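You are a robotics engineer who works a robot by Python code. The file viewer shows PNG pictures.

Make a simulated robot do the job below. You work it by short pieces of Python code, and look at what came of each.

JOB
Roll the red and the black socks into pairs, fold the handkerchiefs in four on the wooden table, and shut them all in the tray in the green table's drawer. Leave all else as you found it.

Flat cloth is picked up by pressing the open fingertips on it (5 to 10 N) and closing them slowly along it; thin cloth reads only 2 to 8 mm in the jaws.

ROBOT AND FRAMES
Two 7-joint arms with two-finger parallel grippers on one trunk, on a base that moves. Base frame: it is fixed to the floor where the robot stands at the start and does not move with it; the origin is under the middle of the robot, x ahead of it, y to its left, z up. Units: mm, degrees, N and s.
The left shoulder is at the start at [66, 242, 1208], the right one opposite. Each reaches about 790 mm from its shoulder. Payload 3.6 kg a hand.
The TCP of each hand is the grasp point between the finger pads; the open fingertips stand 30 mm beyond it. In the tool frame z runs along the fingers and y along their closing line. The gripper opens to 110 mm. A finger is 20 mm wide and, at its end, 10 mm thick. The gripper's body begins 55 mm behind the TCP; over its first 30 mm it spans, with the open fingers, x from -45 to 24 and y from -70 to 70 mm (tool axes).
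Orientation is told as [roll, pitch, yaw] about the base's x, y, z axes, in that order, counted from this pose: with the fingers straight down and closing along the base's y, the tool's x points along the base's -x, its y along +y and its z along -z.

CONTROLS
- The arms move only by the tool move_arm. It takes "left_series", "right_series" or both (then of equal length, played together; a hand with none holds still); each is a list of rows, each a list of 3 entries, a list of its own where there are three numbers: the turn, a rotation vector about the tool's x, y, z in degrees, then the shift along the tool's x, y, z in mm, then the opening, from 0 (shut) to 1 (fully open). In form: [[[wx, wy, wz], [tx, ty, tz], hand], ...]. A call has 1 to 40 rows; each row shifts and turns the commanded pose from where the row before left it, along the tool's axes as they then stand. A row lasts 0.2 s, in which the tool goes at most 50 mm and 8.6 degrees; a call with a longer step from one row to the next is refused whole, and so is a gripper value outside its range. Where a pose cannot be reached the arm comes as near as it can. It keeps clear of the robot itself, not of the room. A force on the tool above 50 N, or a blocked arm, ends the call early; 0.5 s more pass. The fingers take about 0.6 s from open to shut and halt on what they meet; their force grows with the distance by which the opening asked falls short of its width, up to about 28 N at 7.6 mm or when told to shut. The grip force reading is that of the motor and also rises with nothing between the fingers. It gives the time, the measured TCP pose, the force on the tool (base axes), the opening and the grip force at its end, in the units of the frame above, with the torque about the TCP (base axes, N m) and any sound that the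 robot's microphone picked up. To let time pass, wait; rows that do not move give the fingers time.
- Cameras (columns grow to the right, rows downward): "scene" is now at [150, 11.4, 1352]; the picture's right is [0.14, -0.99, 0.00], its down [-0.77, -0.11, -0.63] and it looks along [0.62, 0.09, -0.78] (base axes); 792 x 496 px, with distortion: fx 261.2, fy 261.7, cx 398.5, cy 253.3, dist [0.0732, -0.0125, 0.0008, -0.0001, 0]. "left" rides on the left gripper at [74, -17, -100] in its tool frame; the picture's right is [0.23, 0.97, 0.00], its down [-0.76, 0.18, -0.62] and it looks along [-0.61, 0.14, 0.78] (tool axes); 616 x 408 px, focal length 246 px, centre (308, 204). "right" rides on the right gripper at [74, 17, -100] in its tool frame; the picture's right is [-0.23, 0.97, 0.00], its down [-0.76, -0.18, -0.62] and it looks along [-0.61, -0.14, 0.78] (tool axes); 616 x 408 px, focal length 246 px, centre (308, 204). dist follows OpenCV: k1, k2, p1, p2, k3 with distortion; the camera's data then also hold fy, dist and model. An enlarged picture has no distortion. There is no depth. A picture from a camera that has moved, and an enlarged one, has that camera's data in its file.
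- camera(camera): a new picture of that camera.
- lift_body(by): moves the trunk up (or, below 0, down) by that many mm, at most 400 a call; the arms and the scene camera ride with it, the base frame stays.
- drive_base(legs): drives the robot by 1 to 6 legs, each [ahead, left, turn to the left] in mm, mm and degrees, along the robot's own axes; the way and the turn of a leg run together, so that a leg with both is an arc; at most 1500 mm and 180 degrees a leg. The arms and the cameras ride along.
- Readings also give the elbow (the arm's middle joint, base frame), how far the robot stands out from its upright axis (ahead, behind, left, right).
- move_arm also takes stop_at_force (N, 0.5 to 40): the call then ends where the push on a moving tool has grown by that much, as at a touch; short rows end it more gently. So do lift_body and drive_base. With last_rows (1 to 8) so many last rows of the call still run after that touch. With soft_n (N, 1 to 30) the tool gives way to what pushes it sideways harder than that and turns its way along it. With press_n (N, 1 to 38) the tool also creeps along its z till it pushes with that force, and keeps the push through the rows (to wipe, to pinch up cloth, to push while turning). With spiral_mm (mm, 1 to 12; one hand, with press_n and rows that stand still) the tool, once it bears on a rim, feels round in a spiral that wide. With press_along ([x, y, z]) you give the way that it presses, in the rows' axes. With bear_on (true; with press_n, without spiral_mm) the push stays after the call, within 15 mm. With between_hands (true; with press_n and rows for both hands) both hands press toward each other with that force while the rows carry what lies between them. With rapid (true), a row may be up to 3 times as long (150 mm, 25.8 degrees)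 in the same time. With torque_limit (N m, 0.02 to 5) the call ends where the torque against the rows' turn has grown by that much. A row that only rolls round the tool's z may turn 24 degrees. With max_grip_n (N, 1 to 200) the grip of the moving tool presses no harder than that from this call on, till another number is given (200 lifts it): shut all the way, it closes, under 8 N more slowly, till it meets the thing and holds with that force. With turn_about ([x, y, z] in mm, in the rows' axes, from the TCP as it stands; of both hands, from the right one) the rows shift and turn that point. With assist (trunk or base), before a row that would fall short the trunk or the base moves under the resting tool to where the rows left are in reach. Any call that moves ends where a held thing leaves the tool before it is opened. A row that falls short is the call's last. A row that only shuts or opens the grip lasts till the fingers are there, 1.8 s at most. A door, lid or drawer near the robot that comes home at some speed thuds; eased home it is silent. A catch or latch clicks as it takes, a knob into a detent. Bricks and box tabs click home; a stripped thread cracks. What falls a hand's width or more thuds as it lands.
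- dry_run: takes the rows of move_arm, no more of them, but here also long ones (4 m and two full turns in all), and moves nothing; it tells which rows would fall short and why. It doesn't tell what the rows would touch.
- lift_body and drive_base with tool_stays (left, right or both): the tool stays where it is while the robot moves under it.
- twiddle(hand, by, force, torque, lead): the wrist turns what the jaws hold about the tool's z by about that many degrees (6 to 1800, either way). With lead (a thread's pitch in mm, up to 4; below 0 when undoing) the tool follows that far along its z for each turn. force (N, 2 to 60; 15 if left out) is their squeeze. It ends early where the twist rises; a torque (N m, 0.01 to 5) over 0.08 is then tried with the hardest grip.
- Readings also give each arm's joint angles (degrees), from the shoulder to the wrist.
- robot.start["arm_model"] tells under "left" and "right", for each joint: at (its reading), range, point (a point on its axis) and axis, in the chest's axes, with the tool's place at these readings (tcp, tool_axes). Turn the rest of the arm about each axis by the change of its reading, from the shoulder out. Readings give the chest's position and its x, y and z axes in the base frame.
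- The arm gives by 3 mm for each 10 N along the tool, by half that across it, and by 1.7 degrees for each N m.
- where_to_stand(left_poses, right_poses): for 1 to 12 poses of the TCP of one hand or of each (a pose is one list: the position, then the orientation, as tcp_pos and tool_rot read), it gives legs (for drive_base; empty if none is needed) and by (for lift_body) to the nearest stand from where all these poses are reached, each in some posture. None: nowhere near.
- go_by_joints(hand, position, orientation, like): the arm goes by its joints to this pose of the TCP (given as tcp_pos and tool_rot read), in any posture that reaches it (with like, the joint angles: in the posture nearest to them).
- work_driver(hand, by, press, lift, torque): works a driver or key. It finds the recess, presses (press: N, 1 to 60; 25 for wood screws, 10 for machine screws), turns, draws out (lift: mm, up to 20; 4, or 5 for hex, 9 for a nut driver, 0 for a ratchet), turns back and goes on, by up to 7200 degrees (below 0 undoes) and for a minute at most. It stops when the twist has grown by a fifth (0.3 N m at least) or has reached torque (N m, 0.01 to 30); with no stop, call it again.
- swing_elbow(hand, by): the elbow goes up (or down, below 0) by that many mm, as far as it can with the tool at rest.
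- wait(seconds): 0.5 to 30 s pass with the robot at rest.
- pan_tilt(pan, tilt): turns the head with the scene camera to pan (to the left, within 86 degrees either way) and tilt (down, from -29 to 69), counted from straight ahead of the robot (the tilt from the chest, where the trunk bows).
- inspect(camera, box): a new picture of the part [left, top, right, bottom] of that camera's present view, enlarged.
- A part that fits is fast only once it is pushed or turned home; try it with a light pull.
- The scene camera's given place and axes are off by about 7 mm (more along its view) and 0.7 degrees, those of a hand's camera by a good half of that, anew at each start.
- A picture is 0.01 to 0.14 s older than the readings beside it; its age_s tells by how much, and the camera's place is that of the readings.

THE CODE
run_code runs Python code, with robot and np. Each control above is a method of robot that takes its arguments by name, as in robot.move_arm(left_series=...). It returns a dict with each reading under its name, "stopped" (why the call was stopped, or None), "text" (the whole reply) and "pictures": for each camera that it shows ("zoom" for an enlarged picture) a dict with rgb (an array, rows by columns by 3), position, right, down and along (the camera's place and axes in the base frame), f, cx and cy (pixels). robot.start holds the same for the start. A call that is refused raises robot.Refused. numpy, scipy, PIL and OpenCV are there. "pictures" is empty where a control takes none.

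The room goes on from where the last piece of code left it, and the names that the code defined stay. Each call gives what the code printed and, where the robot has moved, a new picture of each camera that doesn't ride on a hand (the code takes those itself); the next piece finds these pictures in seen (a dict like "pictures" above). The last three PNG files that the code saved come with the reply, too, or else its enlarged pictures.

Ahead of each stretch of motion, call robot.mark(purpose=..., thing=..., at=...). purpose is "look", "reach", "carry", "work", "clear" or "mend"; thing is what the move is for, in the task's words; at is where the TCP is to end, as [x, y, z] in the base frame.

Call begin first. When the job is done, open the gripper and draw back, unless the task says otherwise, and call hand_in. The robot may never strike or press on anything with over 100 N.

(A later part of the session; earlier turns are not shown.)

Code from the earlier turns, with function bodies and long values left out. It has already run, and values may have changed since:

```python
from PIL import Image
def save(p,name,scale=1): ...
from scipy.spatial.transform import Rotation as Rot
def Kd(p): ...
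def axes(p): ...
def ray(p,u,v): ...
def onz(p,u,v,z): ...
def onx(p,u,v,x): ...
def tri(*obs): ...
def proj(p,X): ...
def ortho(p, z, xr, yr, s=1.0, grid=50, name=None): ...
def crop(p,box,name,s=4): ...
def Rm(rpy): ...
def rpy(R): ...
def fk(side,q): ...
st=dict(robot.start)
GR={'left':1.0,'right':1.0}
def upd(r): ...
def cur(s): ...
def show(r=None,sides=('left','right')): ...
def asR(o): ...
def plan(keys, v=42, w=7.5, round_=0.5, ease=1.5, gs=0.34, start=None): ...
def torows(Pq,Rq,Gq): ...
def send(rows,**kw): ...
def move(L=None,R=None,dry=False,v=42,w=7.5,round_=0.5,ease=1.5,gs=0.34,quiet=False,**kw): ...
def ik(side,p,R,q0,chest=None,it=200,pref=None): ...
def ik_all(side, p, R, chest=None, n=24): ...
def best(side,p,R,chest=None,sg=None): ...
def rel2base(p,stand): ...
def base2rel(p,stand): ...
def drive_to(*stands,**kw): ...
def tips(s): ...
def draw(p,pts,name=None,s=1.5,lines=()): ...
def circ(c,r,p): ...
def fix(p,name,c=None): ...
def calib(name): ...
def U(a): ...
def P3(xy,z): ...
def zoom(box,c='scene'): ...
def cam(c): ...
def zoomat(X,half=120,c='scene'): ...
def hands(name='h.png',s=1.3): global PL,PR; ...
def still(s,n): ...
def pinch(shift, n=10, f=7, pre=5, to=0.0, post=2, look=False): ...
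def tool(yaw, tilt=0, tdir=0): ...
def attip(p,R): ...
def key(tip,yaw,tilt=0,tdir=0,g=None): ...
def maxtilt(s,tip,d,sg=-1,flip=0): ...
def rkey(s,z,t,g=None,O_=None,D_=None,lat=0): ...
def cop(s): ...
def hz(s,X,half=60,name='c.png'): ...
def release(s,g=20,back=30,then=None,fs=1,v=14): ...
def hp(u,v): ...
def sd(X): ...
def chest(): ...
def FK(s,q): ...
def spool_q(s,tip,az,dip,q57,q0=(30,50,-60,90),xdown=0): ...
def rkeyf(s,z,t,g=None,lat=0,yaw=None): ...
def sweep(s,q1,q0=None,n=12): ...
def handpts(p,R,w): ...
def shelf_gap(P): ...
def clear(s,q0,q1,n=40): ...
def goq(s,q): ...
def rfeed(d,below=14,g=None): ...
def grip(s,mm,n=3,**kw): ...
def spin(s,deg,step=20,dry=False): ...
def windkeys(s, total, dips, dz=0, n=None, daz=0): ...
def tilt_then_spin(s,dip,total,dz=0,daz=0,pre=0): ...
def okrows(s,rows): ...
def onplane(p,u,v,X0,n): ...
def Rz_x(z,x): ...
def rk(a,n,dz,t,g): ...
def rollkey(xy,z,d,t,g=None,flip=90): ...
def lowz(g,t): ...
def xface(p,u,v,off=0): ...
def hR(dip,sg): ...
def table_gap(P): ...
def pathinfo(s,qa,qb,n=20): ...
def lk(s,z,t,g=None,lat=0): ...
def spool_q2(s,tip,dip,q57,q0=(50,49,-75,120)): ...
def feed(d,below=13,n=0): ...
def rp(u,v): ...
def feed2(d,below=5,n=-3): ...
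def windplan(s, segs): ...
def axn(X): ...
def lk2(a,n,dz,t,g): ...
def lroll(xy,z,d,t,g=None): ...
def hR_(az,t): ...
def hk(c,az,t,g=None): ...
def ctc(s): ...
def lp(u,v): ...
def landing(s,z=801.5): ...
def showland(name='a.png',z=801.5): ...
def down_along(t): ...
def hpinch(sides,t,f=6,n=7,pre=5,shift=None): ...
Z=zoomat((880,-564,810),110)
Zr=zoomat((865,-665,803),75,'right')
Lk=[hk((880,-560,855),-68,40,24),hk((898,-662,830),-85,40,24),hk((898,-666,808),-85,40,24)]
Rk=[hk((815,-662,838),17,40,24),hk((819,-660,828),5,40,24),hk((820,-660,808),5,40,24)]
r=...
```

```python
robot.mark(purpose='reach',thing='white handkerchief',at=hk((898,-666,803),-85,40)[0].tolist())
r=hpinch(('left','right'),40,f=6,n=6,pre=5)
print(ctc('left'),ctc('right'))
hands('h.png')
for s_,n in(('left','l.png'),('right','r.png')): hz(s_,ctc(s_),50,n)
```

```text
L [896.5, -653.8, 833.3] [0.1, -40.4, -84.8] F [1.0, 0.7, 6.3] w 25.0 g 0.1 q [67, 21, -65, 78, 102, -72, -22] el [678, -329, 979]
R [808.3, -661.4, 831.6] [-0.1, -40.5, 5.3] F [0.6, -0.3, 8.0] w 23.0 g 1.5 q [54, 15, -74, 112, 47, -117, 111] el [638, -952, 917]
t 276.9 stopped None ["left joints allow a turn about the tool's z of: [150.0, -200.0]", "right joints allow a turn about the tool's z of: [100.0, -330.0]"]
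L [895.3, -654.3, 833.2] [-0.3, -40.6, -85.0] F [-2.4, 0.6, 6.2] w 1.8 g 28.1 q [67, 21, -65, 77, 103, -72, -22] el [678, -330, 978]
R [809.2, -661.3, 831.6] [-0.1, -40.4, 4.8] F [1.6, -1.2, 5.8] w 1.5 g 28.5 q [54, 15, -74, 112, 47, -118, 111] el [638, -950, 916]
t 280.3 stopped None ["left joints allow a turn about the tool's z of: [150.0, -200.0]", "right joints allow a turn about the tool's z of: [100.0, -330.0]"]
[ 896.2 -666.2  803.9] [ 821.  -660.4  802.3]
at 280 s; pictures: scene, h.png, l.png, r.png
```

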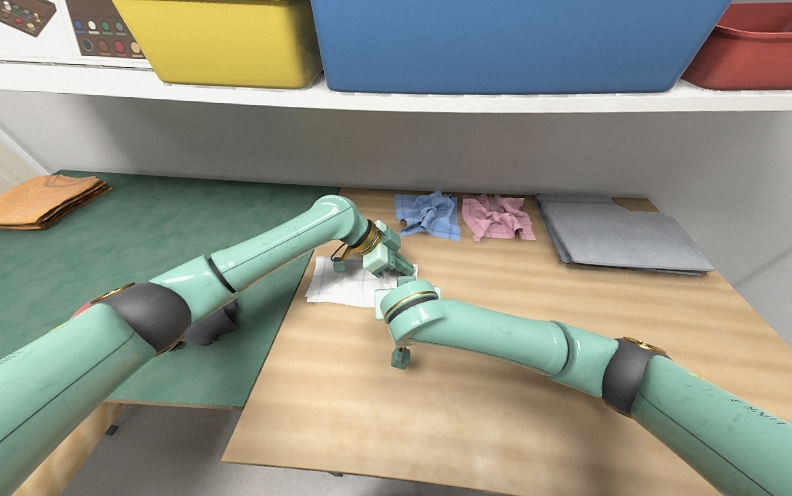

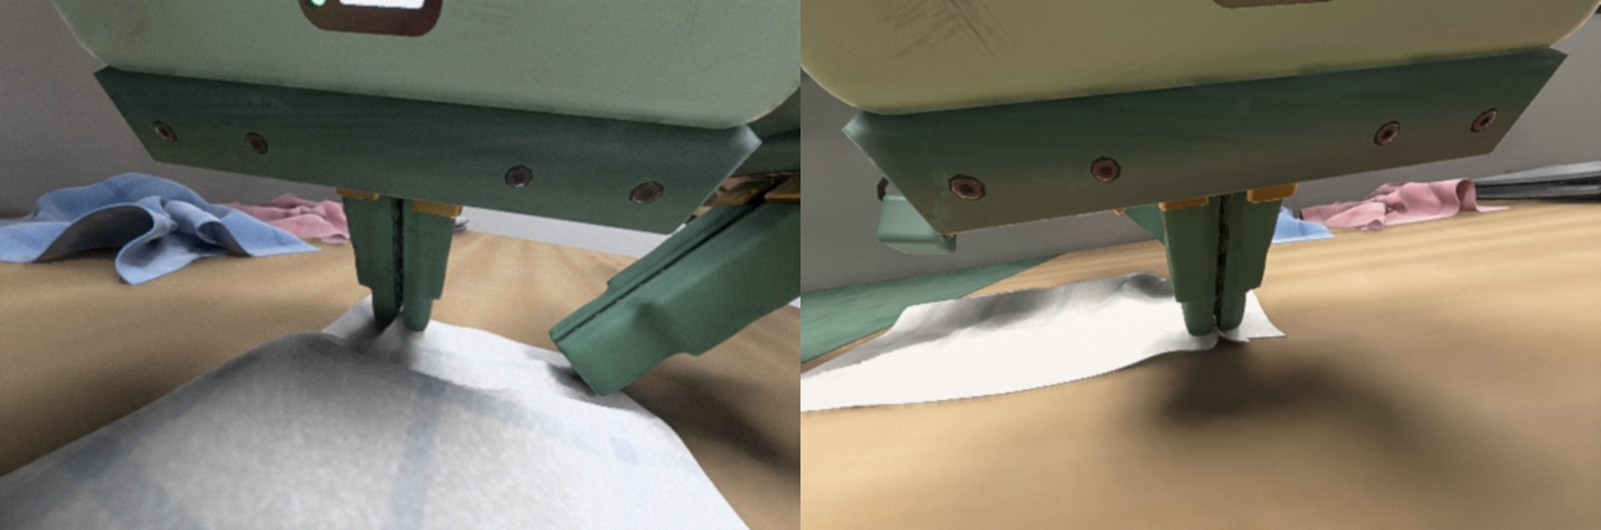

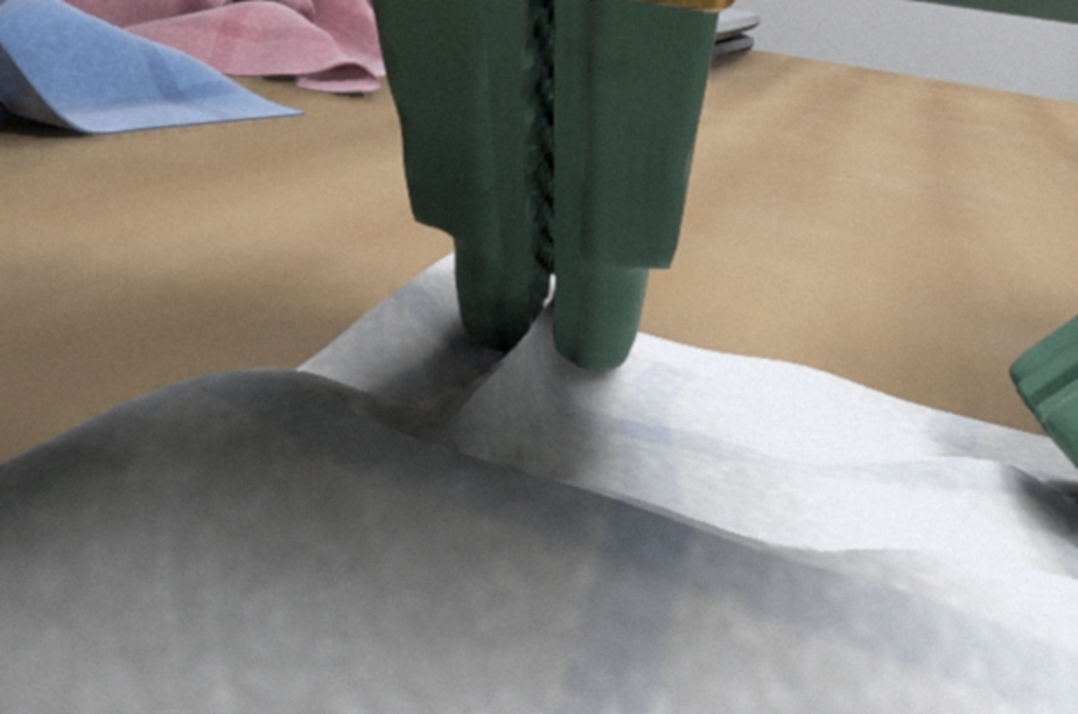

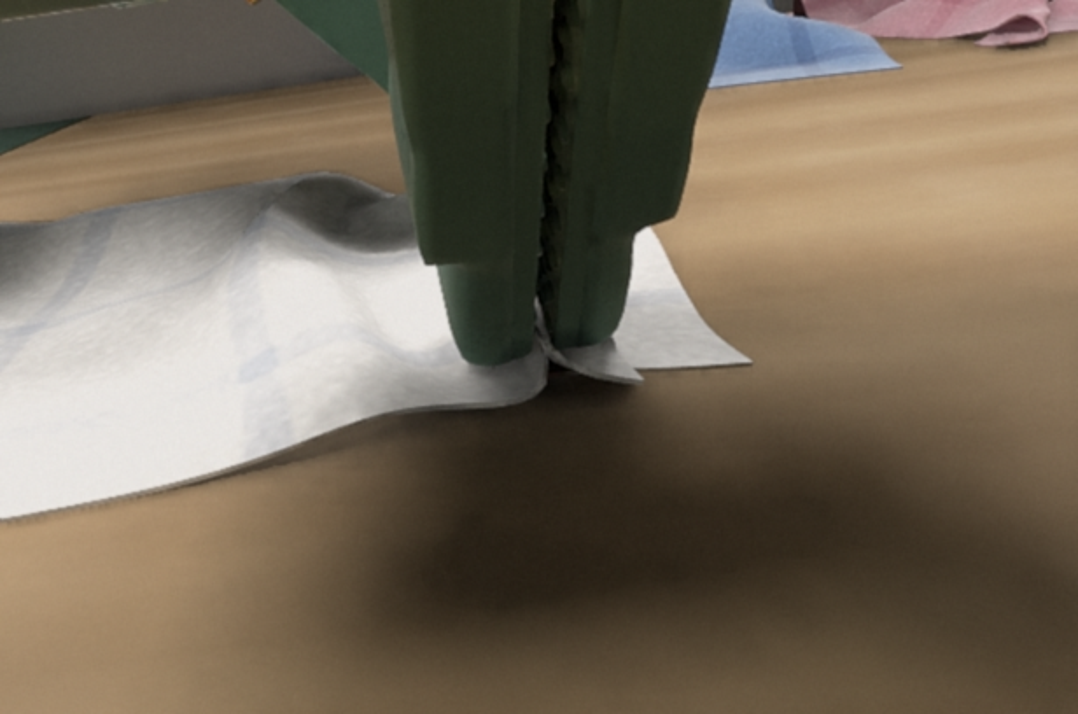

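```python
Z=zoomat((880,-564,810),110);save(Z,'z.png',1.5)
ortho(Z,803,(780,980),(-720,-410),s=3.5,grid=20,name='o2.png');
Zr=hz('right',(818,-665,803),28,'r.png')
print(onz(*rp(1287,336),802),onz(*rp(1248,343),803))
```

```text
[ 807.2 -686.8  802. ] [ 805.  -671.2  803. ]
at 280 s; pictures: z.png, o2.png, r.png
```

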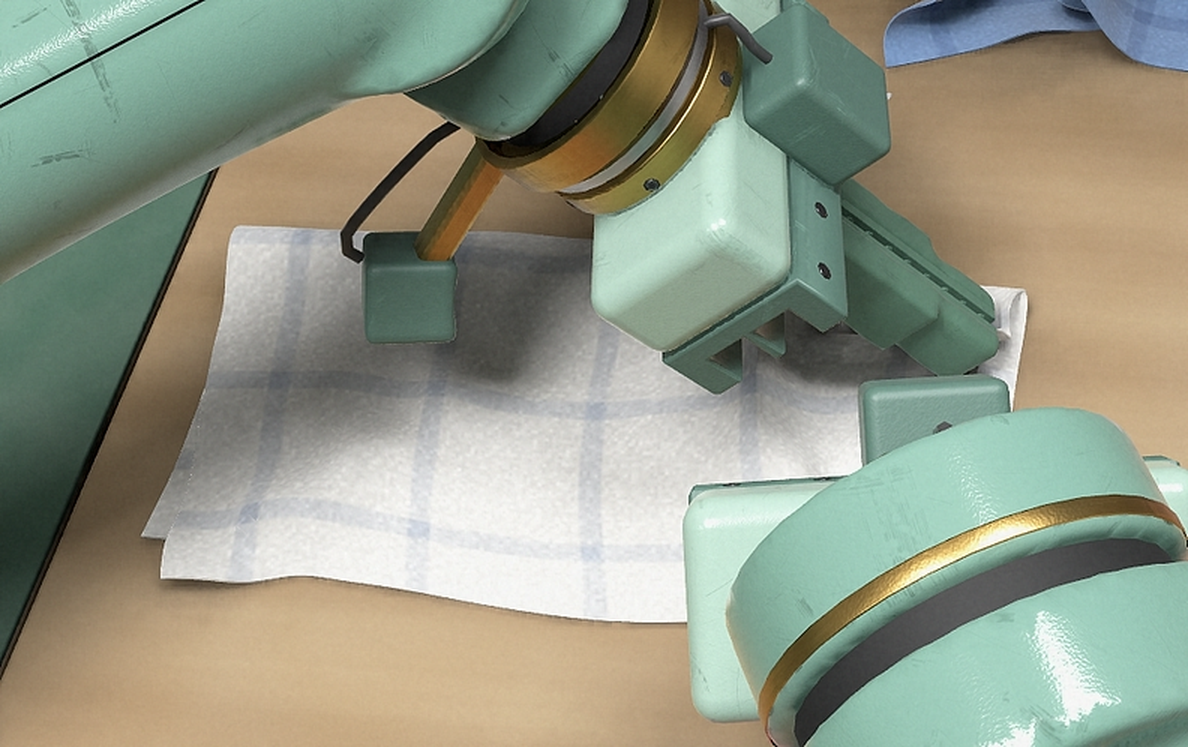

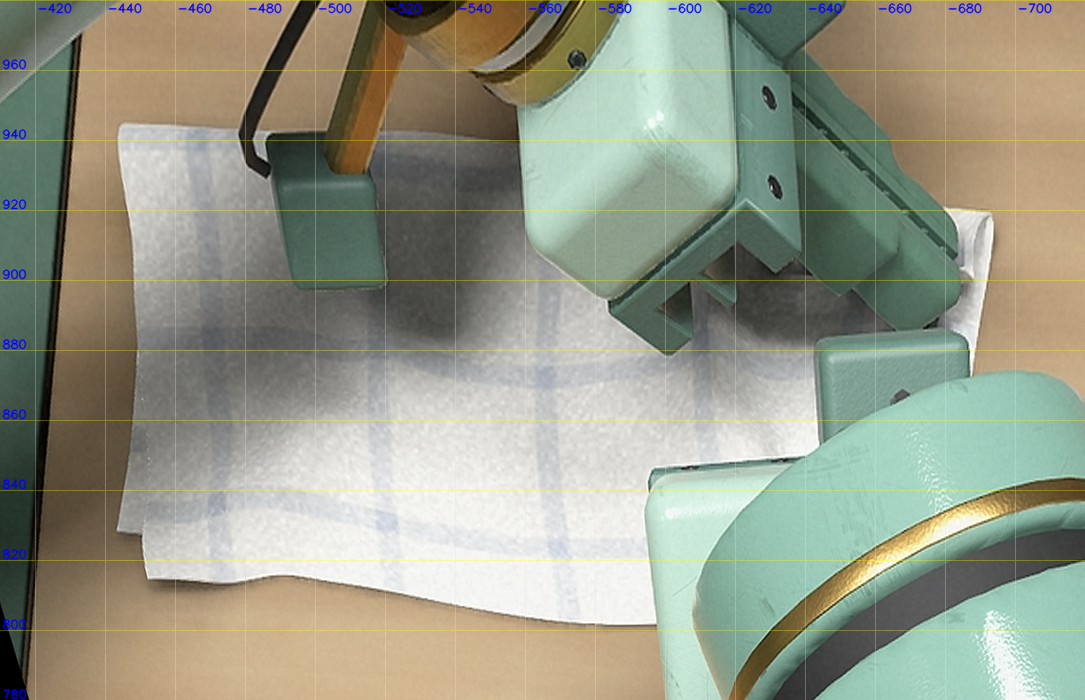

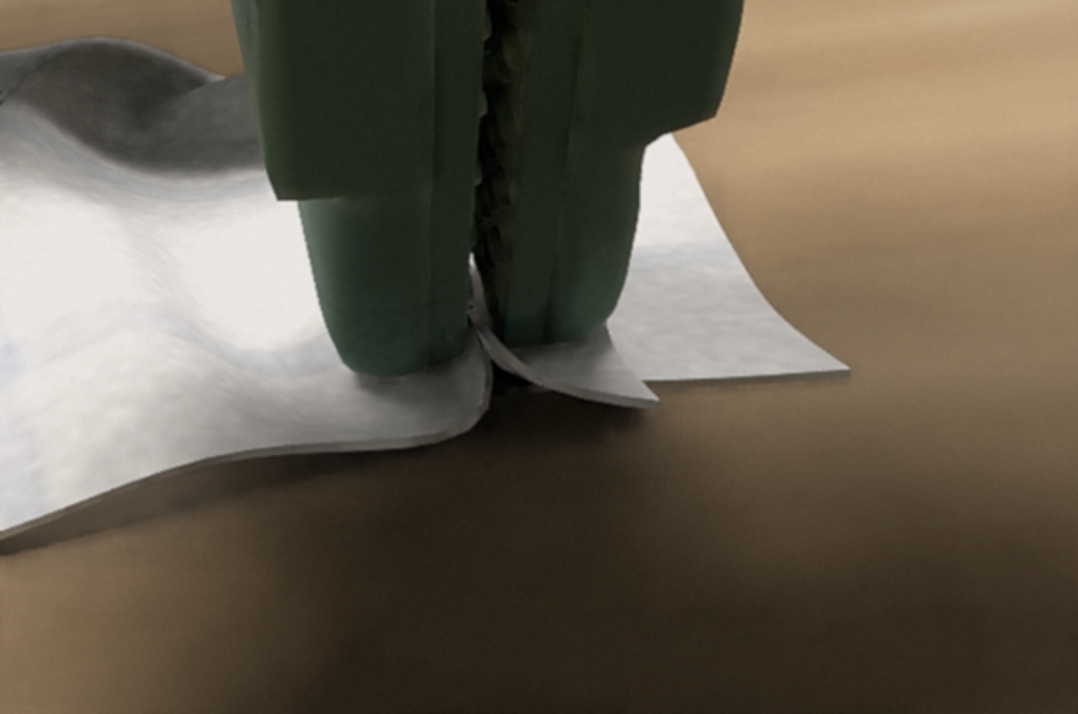

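```python
robot.mark(purpose='mend',thing='white handkerchief',at=hk((823,-666,808),2,40)[0].tolist())
r=move(R=[hk((821,-660,810),5,40,4),hk((822,-663,816),4,40,27),hk((823,-666,808),3,40,27)],v=8,gs=0.12)
print(ctc('right'))
Zr=hz('right',(818,-668,803),32,'r.png')
ortho(Zr,803,(790,860),(-710,-620),s=8,grid=10,name='o.png');
```

```text
R [810.4, -666.9, 835.5] [0.1, -39.7, 3.5] F [0.1, 0.2, -0.1] w 27.0 g 0.1 q [54, 15, -72, 113, 49, -120, 112] el [636, -951, 915]
t 281.8 stopped None ["right joints allow a turn about the tool's z of: [100.0, -330.0]"]
[ 821.8 -666.1  806. ]
at 282 s; pictures: scene, r.png, o.png
```

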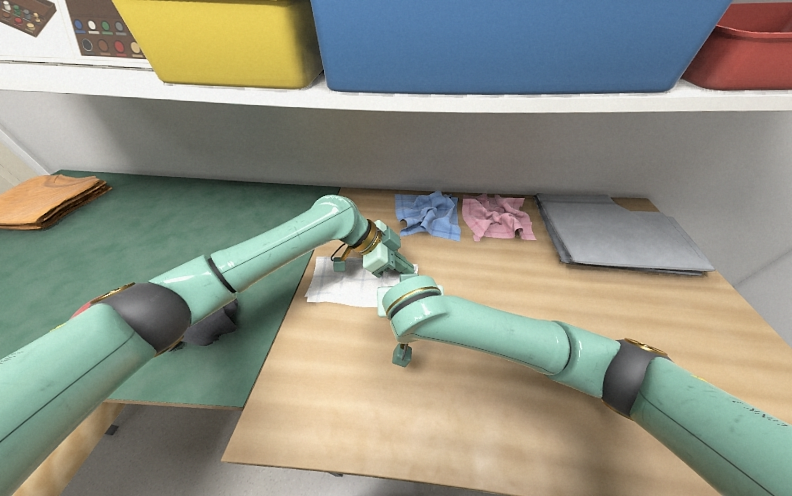

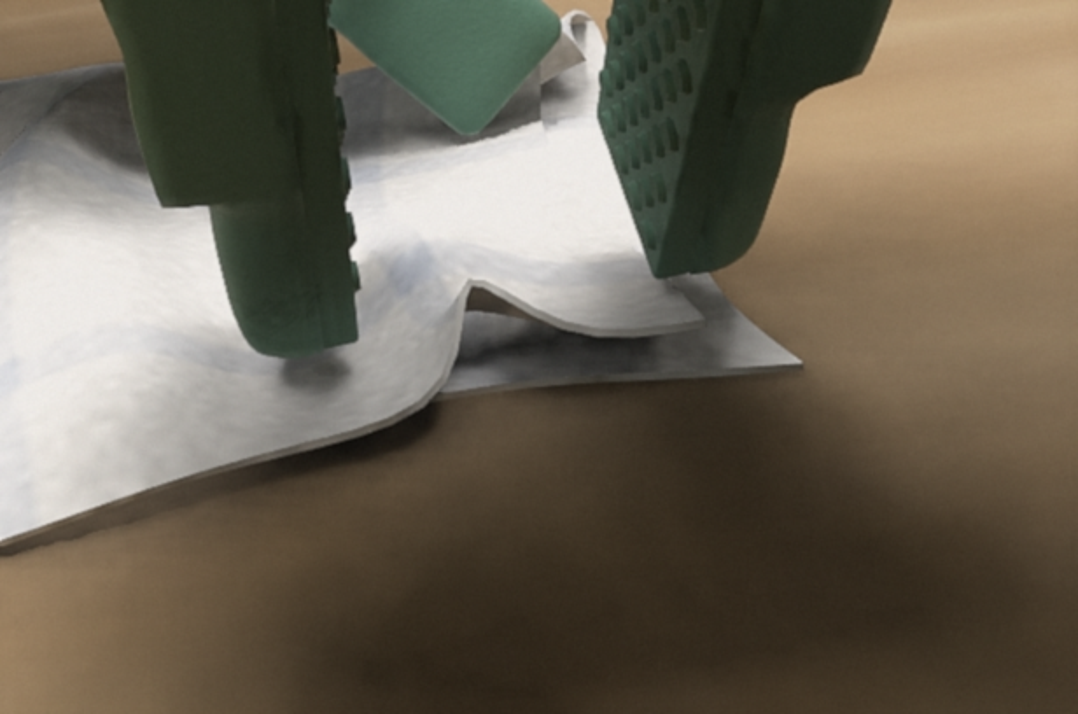

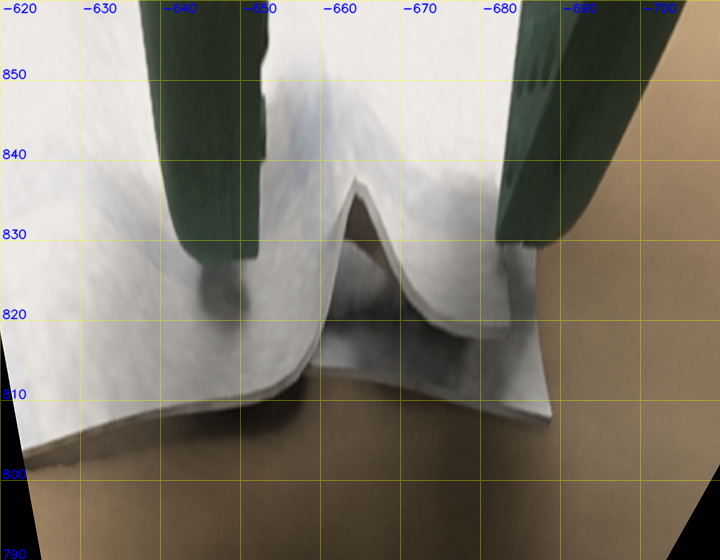

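```python
def hkr(c,az,t,roll,g=None):
    R_=Rot.from_rotvec(np.radians(roll)*np.r_[U(az)[:2],0]).as_matrix()@hR_(az,t)
    return (np.array(c,float)-10*R_[:,0]-30*R_[:,2],R_,g)
r=move(R=[hkr((823,-668,806.5),3,40,1.5,33)],v=8,gs=0.12)
r=hpinch(('right',),40,f=6,n=8,pre=4,shift={'right':15})
print(ctc('right'))
Zr=hz('right',(818,-658,803),32,'r.png')
```

```text
R [811.9, -669.1, 835.3] [1.8, -40.1, 1.9] F [-0.2, 0.1, -0.1] w 33.0 g 0.1 q [54, 16, -72, 113, 48, -118, 112] el [635, -955, 915]
t 283.5 stopped None ["right joints allow a turn about the tool's z of: [100.0, -340.0]"]
R [811.5, -668.7, 831.6] [1.5, -40.5, 2.0] F [-0.6, 0.3, 6.8] w 32.8 g 0.0 q [53, 16, -73, 112, 46, -117, 112] el [634, -956, 914]
t 284.6 stopped None ["right joints allow a turn about the tool's z of: [100.0, -340.0]"]
R [811.8, -654.4, 831.5] [1.5, -40.6, 1.5] F [1.0, -1.5, 5.4] w 7.8 g 14.3 q [53, 13, -73, 110, 46, -118, 113] el [635, -940, 911]
t 286.8 stopped None ["right joints allow a turn about the tool's z of: [100.0, -340.0]"]
[ 823.7 -653.3  802.2]
at 287 s; pictures: scene, r.png
```

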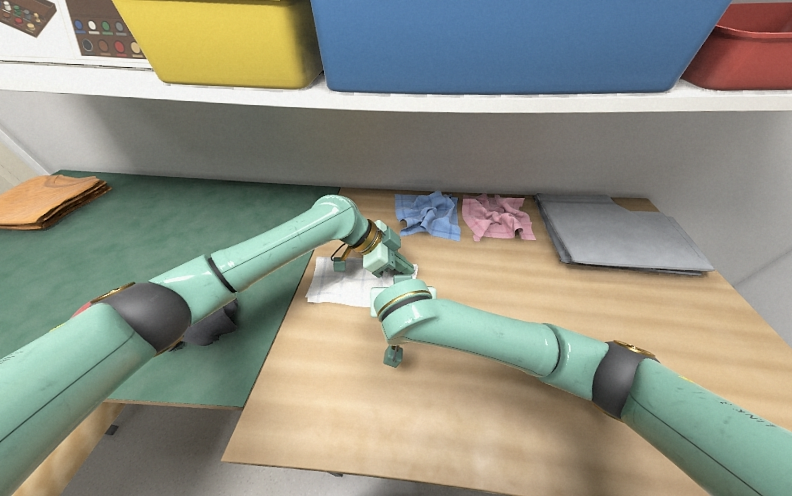

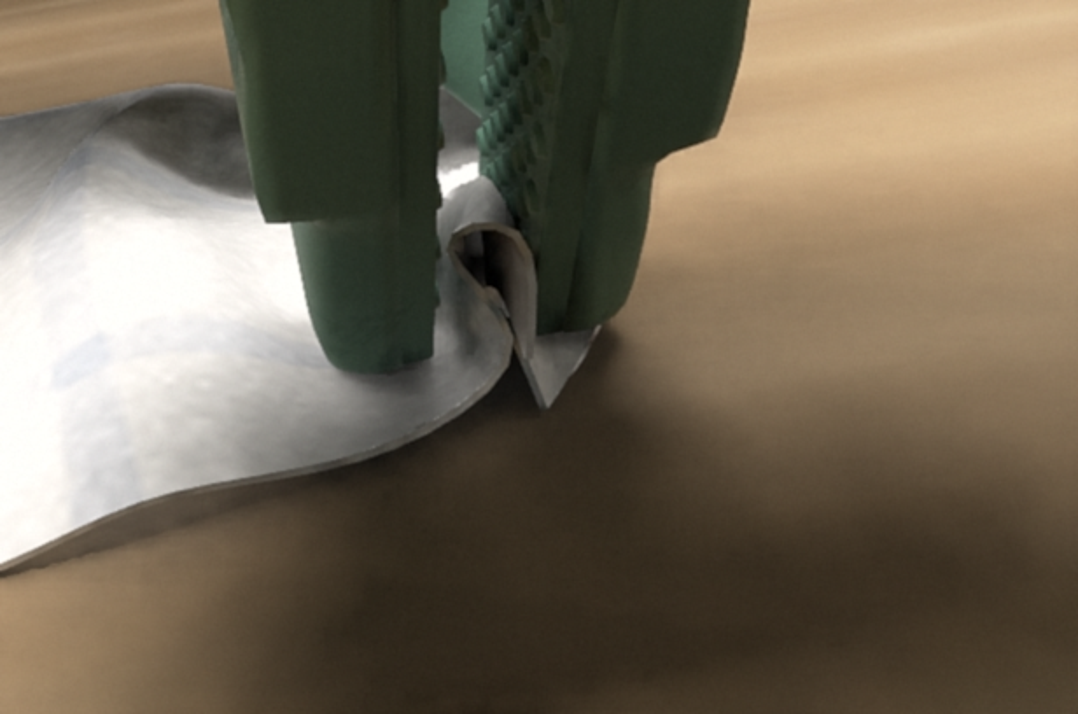

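```python
def pair(mid,z,th,dz=0,t=40,d0=(72.5,-12.5),azs=(-85,2),g=(None,None),roll=0):
    c,s_=np.cos(np.radians(th)),np.sin(np.radians(th));d=np.array([c*d0[0]-s_*d0[1],s_*d0[0]+c*d0[1]]);m=np.array(mid,float)
    return hk((*(m+d/2),z+dz),azs[0]+th,t,g[0]),hkr((*(m-d/2),z),azs[1]+th,t,roll,g[1])
ks=[pair((860,-656),825,0,2,roll=1.5),pair((845,-625),915,12,4,38),pair((822,-600),1022,25,5,35)]
Lk,Rk=[k[0] for k in ks],[k[1] for k in ks]
r=move(L=Lk,R=Rk,dry=True,v=28)
if 'every row' in r['text']:
    r=send({'right':still('right',2)});show(r,('right',))
    robot.mark(purpose='work',thing='white handkerchief',at=Lk[-1][0].tolist())
    r=move(L=Lk,R=Rk,v=28)
    print(ctc('left'),ctc('right'))
    hands('h.png')
```

```text
11 rows: every row is in reach
R [811.8, -654.3, 831.5] [1.5, -40.6, 1.5] F [0.8, -1.9, 5.7] w 7.8 g 14.4 q [53, 13, -73, 110, 46, -118, 113] el [635, -940, 911]
t 287.3 stopped None ["right joints allow a turn about the tool's z of: [100.0, -340.0]"]
L [853.4, -583.1, 1054.3] [0.4, -34.7, -59.9] F [-0.4, -0.2, -0.2] w 1.8 g 28.5 q [94, 38, -67, 110, 111, -89, 37] el [681, -242, 1116]
R [780.3, -613.9, 1050.6] [0.7, -34.5, 27.1] F [0.0, 0.0, 0.0] w 7.5 g 14.2 q [84, 7, -61, 118, 105, -140, 116] el [724, -911, 1059]
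t 290.2 stopped None ["left joints allow a turn about the tool's z of: [220.0, -140.0]", "right joints allow a turn about the tool's z of: [60.0, -300.0]"]
[ 858.  -590.7 1023.9] [ 787.9 -609.6 1020.2]
at 290 s; pictures: scene, h.png
```

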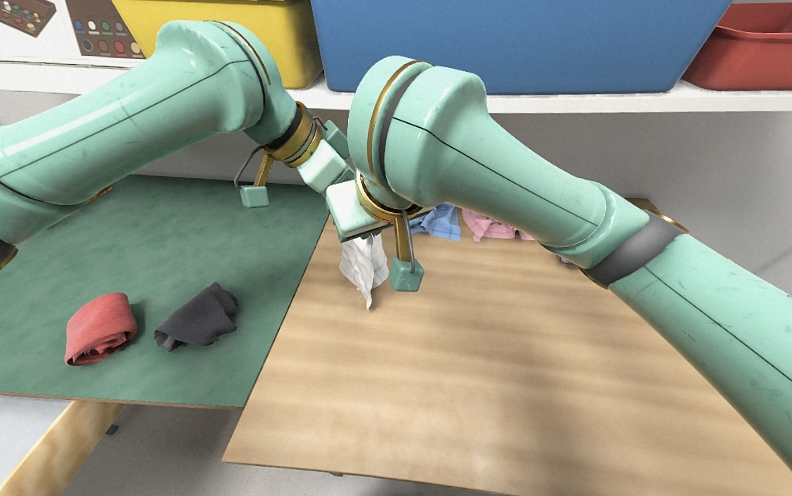

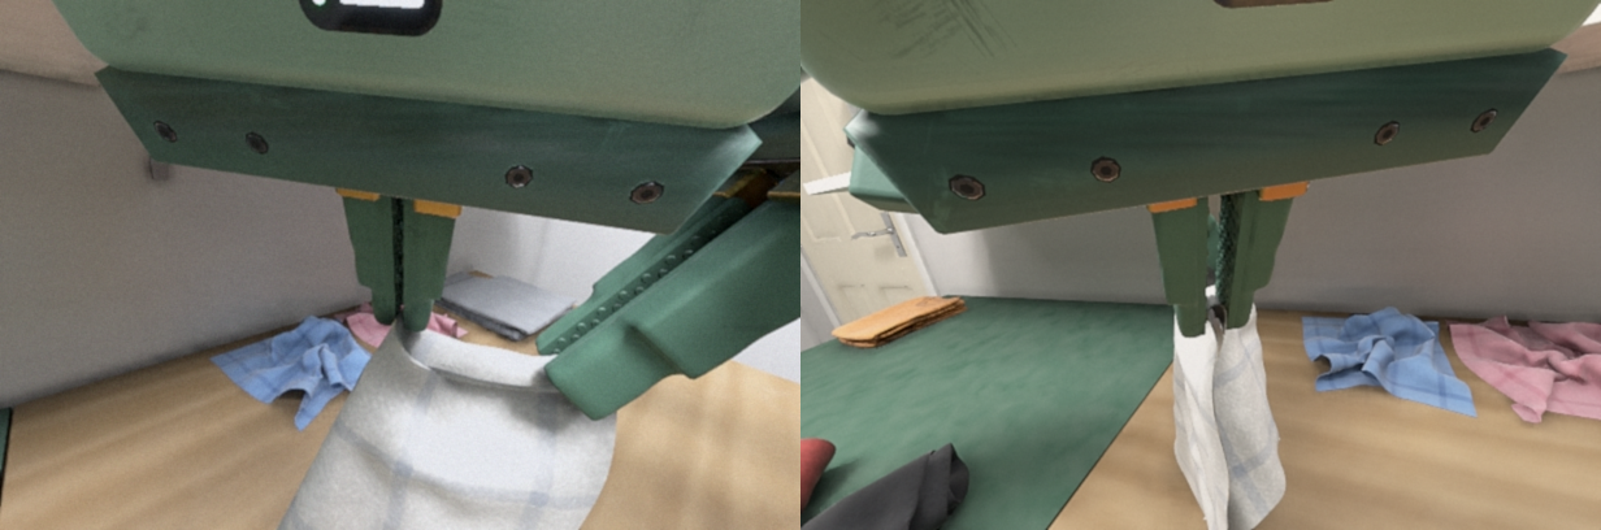

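```python
print(GR)
Z=zoomat((820,-598,870),90);save(Z,'z.png',1.4)
Zr=hz('right',(820,-598,930),110,'r.png')
```

```text
{'left': 0.0, 'right': 0.0}
at 291 s; pictures: z.png, r.png
```

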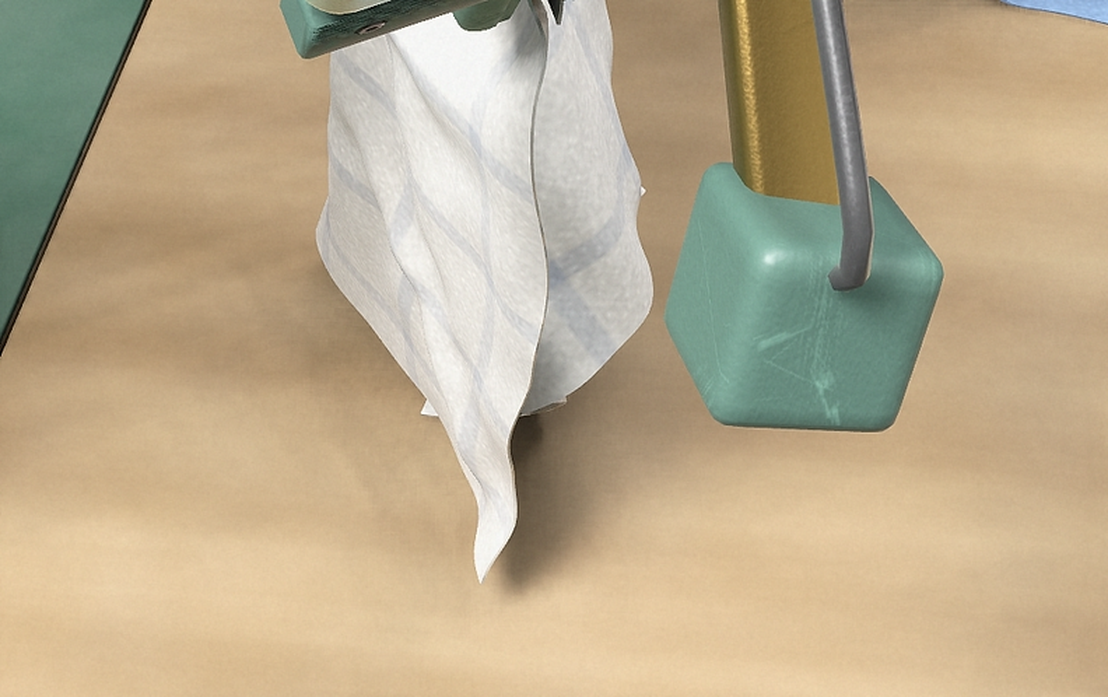

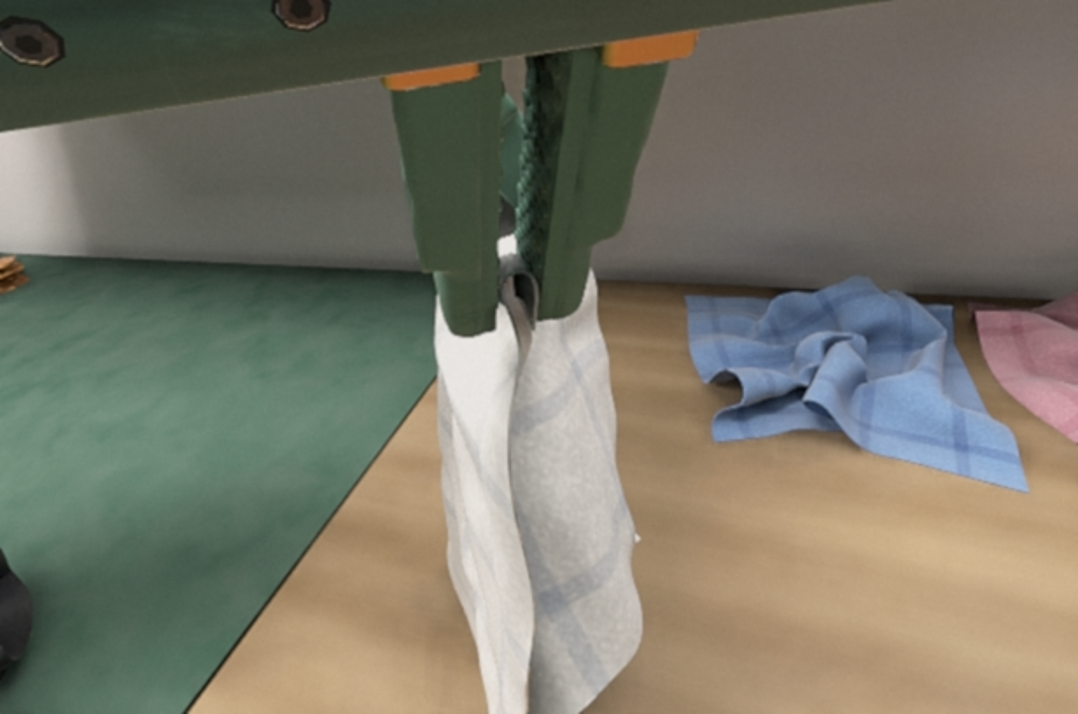

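```python
Zr=hz('right',ctc('right'),22,'r.png')
Zl=hz('left',(820,-598,960),110,'l.png')
Z=zoomat((830,-605,880),50);save(Z,'z.png',1.4)
```

```text
at 291 s; pictures: r.png, l.png, z.png
```

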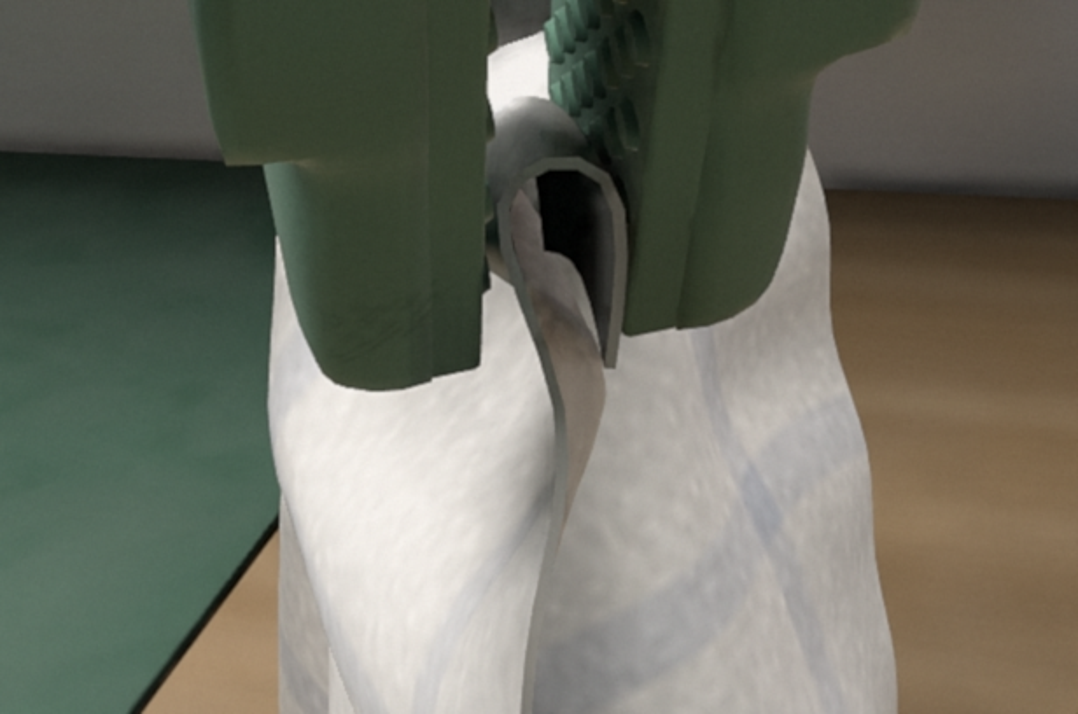

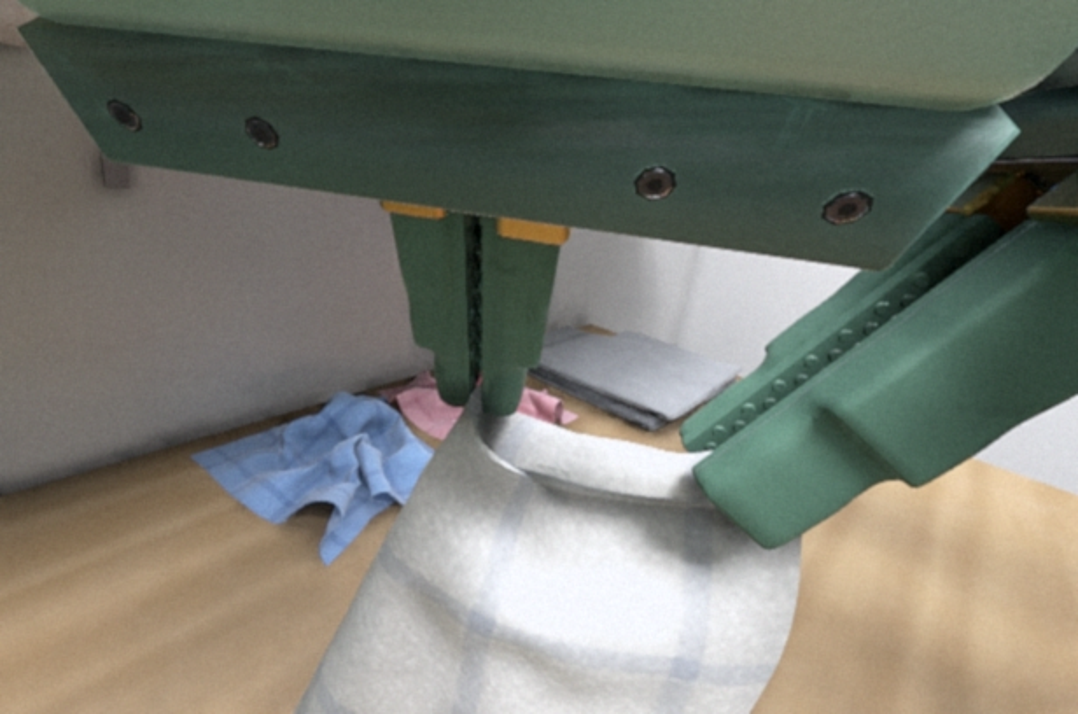

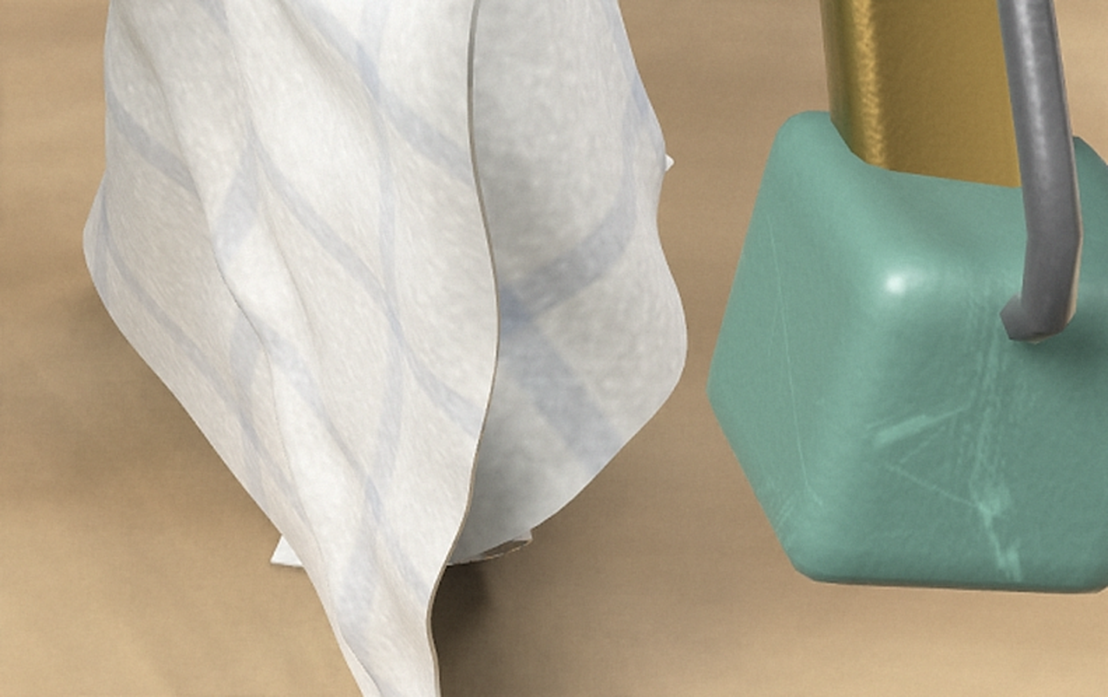

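```python
robot.mark(purpose='mend',thing='white handkerchief',at=st['right_tcp_pos'])
r=send({'right':[[[0,0,0],[0,0,0],0]]},max_grip_n=200);print(r['text'])
```

```text
clock: 291.2
left_tcp_pos: [853.4, -583.3, 1054.1]
left_tool_rot: [0.3, -34.7, -60.0]
left_contact_force: [-0.1, -0.1, -0.5]
left_mean force: [-0.09, -0.18, -0.39]
left_torque: [0.0, -0.01, -0.02]
left_width: 1.8
left_grasp_force: 28.2
left_joint angles: [94.1, 38.4, -67.3, 110.3, 110.6, -89.3, 37.2]
left_elbow: [681.0, -242.0, 1116.1]
right_tcp_pos: [780.5, -614.1, 1050.4]
right_tool_rot: [0.7, -34.5, 27.1]
right_contact_force: [0.1, 0.0, 0.1]
right_mean force: [-0.01, -0.07, -0.05]
right_torque: [0.0, 0.03, -0.03]
right_width: 7.5
right_grasp_force: 14.6
right_joint angles: [84.0, 7.0, -60.8, 118.1, 104.5, -139.9, 116.5]
right_elbow: [724.0, -910.9, 1058.9]
right joints allow a turn about the tool's z of: [60.0, -300.0]
trunk travel left (down, up): [-253.0, 510.0]
robot x, y, heading: [332.5, -655.5, 0.2]
stands out: [560.0, 320.0, 480.0, 330.0]
chest position: [401.4, -656.2, 1140.7]
chest axes: [[0.9813, -0.0003, -0.1926], [0.0003, 1.0, -0.0001], [0.1926, 0.0, 0.9813]]
head pan, tilt: [-0.1, 46.9]
at 291 s; pictures: scene
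```

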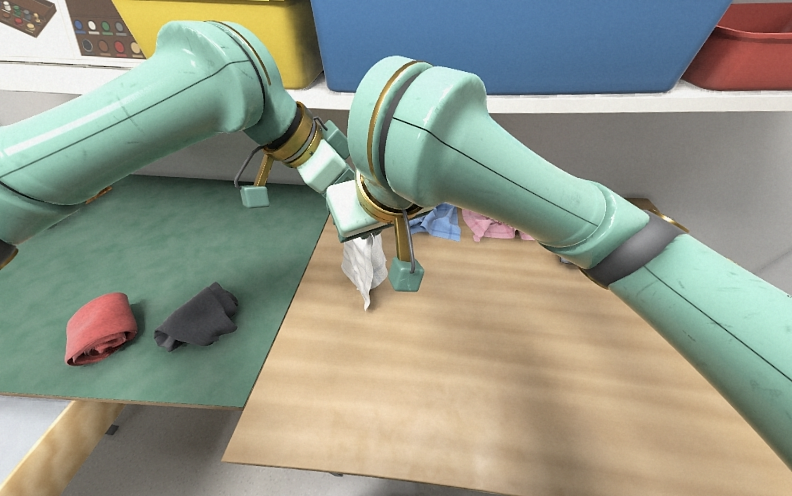

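```python
ks=[pair((822,-650),985,20,4,36),pair((820,-745),880,12,3,38),pair((818,-825),812,8,3,40)]
Lk,Rk=[k[0] for k in ks],[k[1] for k in ks]
r=move(L=Lk,R=Rk,dry=True,v=28)
if 'every row' in r['text']:
    robot.mark(purpose='mend',thing='white handkerchief',at=Rk[-1][0].tolist())
    r=move(L=Lk,R=Rk,v=28)
    print(ctc('left'),ctc('right'))
    hands('h.png')
    Z=zoomat((820,-720,810),120);save(Z,'z.png',1.4)
```

```text
13 rows: every row is in reach
L [851.8, -815.9, 845.5] [0.1, -40.3, -77.3] F [-0.1, 0.0, -0.2] w 1.8 g 27.5 q [71, 1, -75, 75, 81, -64, 6] el [694, -437, 985]
R [769.7, -826.6, 841.8] [-0.3, -40.0, 10.1] F [0.2, 0.1, 0.2] w 7.5 g 14.2 q [43, 49, -62, 137, 46, -99, 94] el [550, -1117, 953]
t 294.5 stopped None ["left joints allow a turn about the tool's z of: [180.0, -170.0]", "right joints allow a turn about the tool's z of: [140.0, -310.0]"]
[ 854.4 -827.4  816.2] [ 781.2 -824.7  812.4]
at 294 s; pictures: scene, h.png, z.png
```

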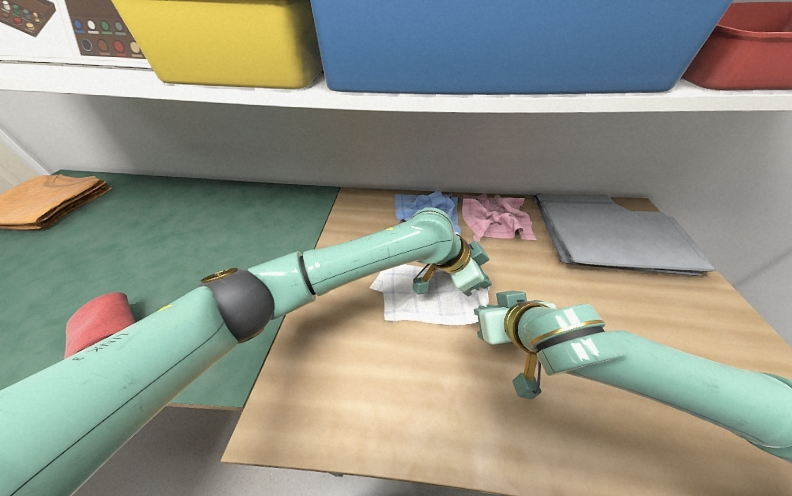

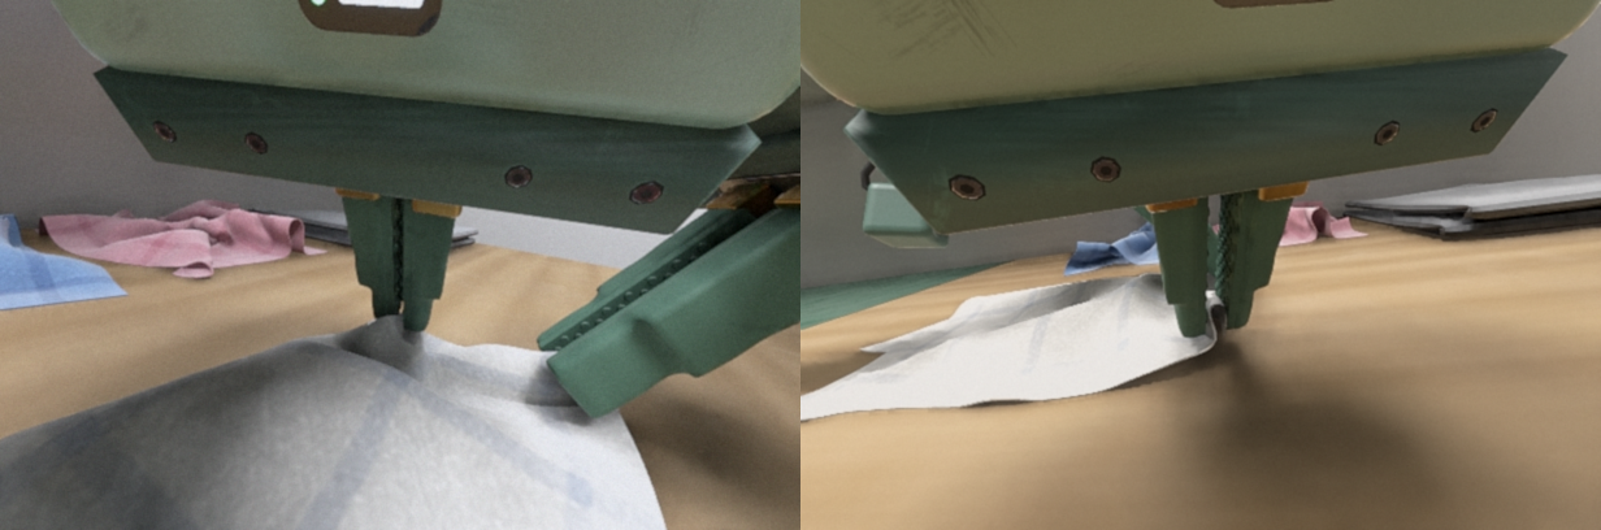

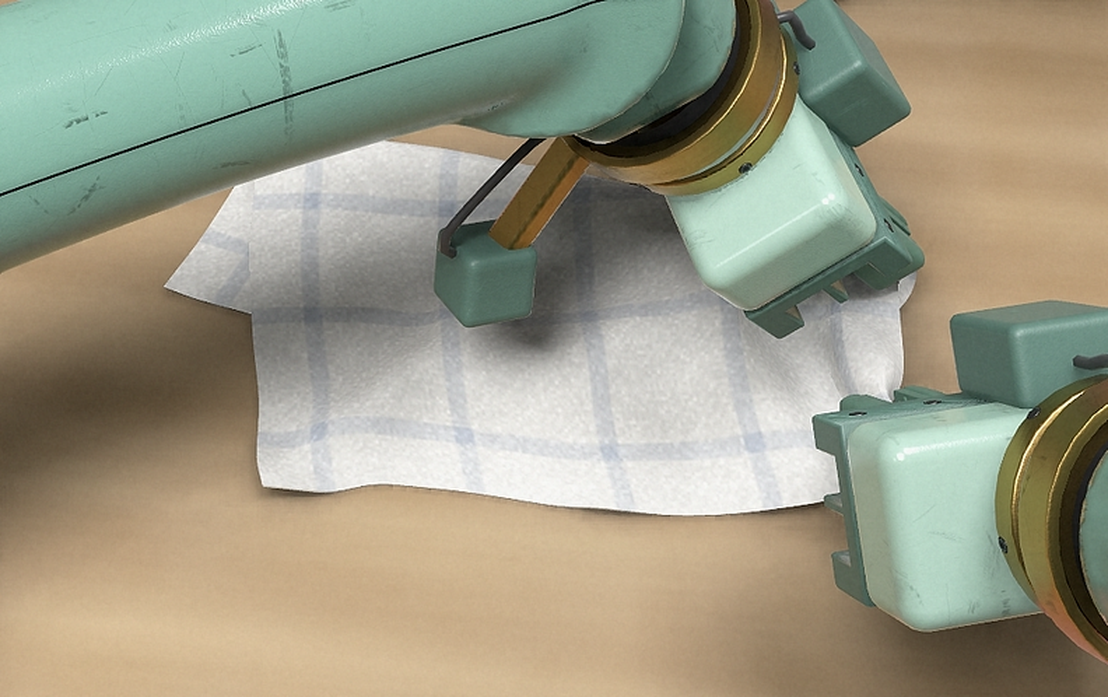

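```python
C4=onz(Z,262/1.4,486/1.4,803);print(C4,onz(Z,680/1.4,516/1.4,803),onz(Z,252/1.4,315/1.4,803))
cl=C4+np.array([17,-17,0])
Lk=[hk((854,-827,814),-77,40,22),hk((845,-790,850),-70,40,26),hk((cl[0],cl[1],835),-43,40,26),hk((cl[0],cl[1],812),-43,40,26)]
Rk=[hk((781,-832,807),10,40,26),hk((779,-834,820),16,40,26),hk((778,-832,830),40,40,26),hk((778,-832,828),42,40,26)]
r=move(L=Lk,R=Rk,dry=True,v=[36,36,36,16],gs=0.1)
if 'every row' in r['text']:
    robot.mark(purpose='mend',thing='white handkerchief',at=Lk[-1][0].tolist())
    r=move(L=Lk,R=Rk,v=[36,36,36,16],gs=0.1,round_=0.3)
    print(ctc('left'),ctc('right'))
    hands('h.png')
    Z=zoomat((820,-720,810),120);ortho(Z,803,(720,940),(-880,-540),s=3.2,grid=20,name='o2.png')
    Zr=zoomat((795,-830,803),55,'right');ortho(Zr,803,(740,860),(-890,-770),s=6,grid=20,name='o.png');
```

```text
[ 772.4 -620.3  803. ] [ 762.6 -754.9  803. ] [ 839.  -613.8  803. ]
12 rows: every row is in reach
L [780.1, -629.4, 842.5] [-0.2, -39.8, -42.8] F [0.2, -0.4, -0.2] w 26.5 g 0.0 q [59, 34, -75, 124, 53, -82, 66] el [629, -265, 956]
R [769.5, -840.0, 857.4] [0.0, -40.3, 41.7] F [-0.3, 0.1, -0.3] w 25.5 g 0.1 q [49, 65, -62, 134, 60, -61, 45] el [528, -1169, 1021]
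t 297.3 stopped None ["left joints allow a turn about the tool's z of: [310.0, -150.0]", "right joints allow a turn about the tool's z of: [140.0, -230.0]"]
[ 788.5 -637.3  813.1] [ 778.3 -832.2  828.1]
at 297 s; pictures: scene, h.png, o2.png, o.png
```

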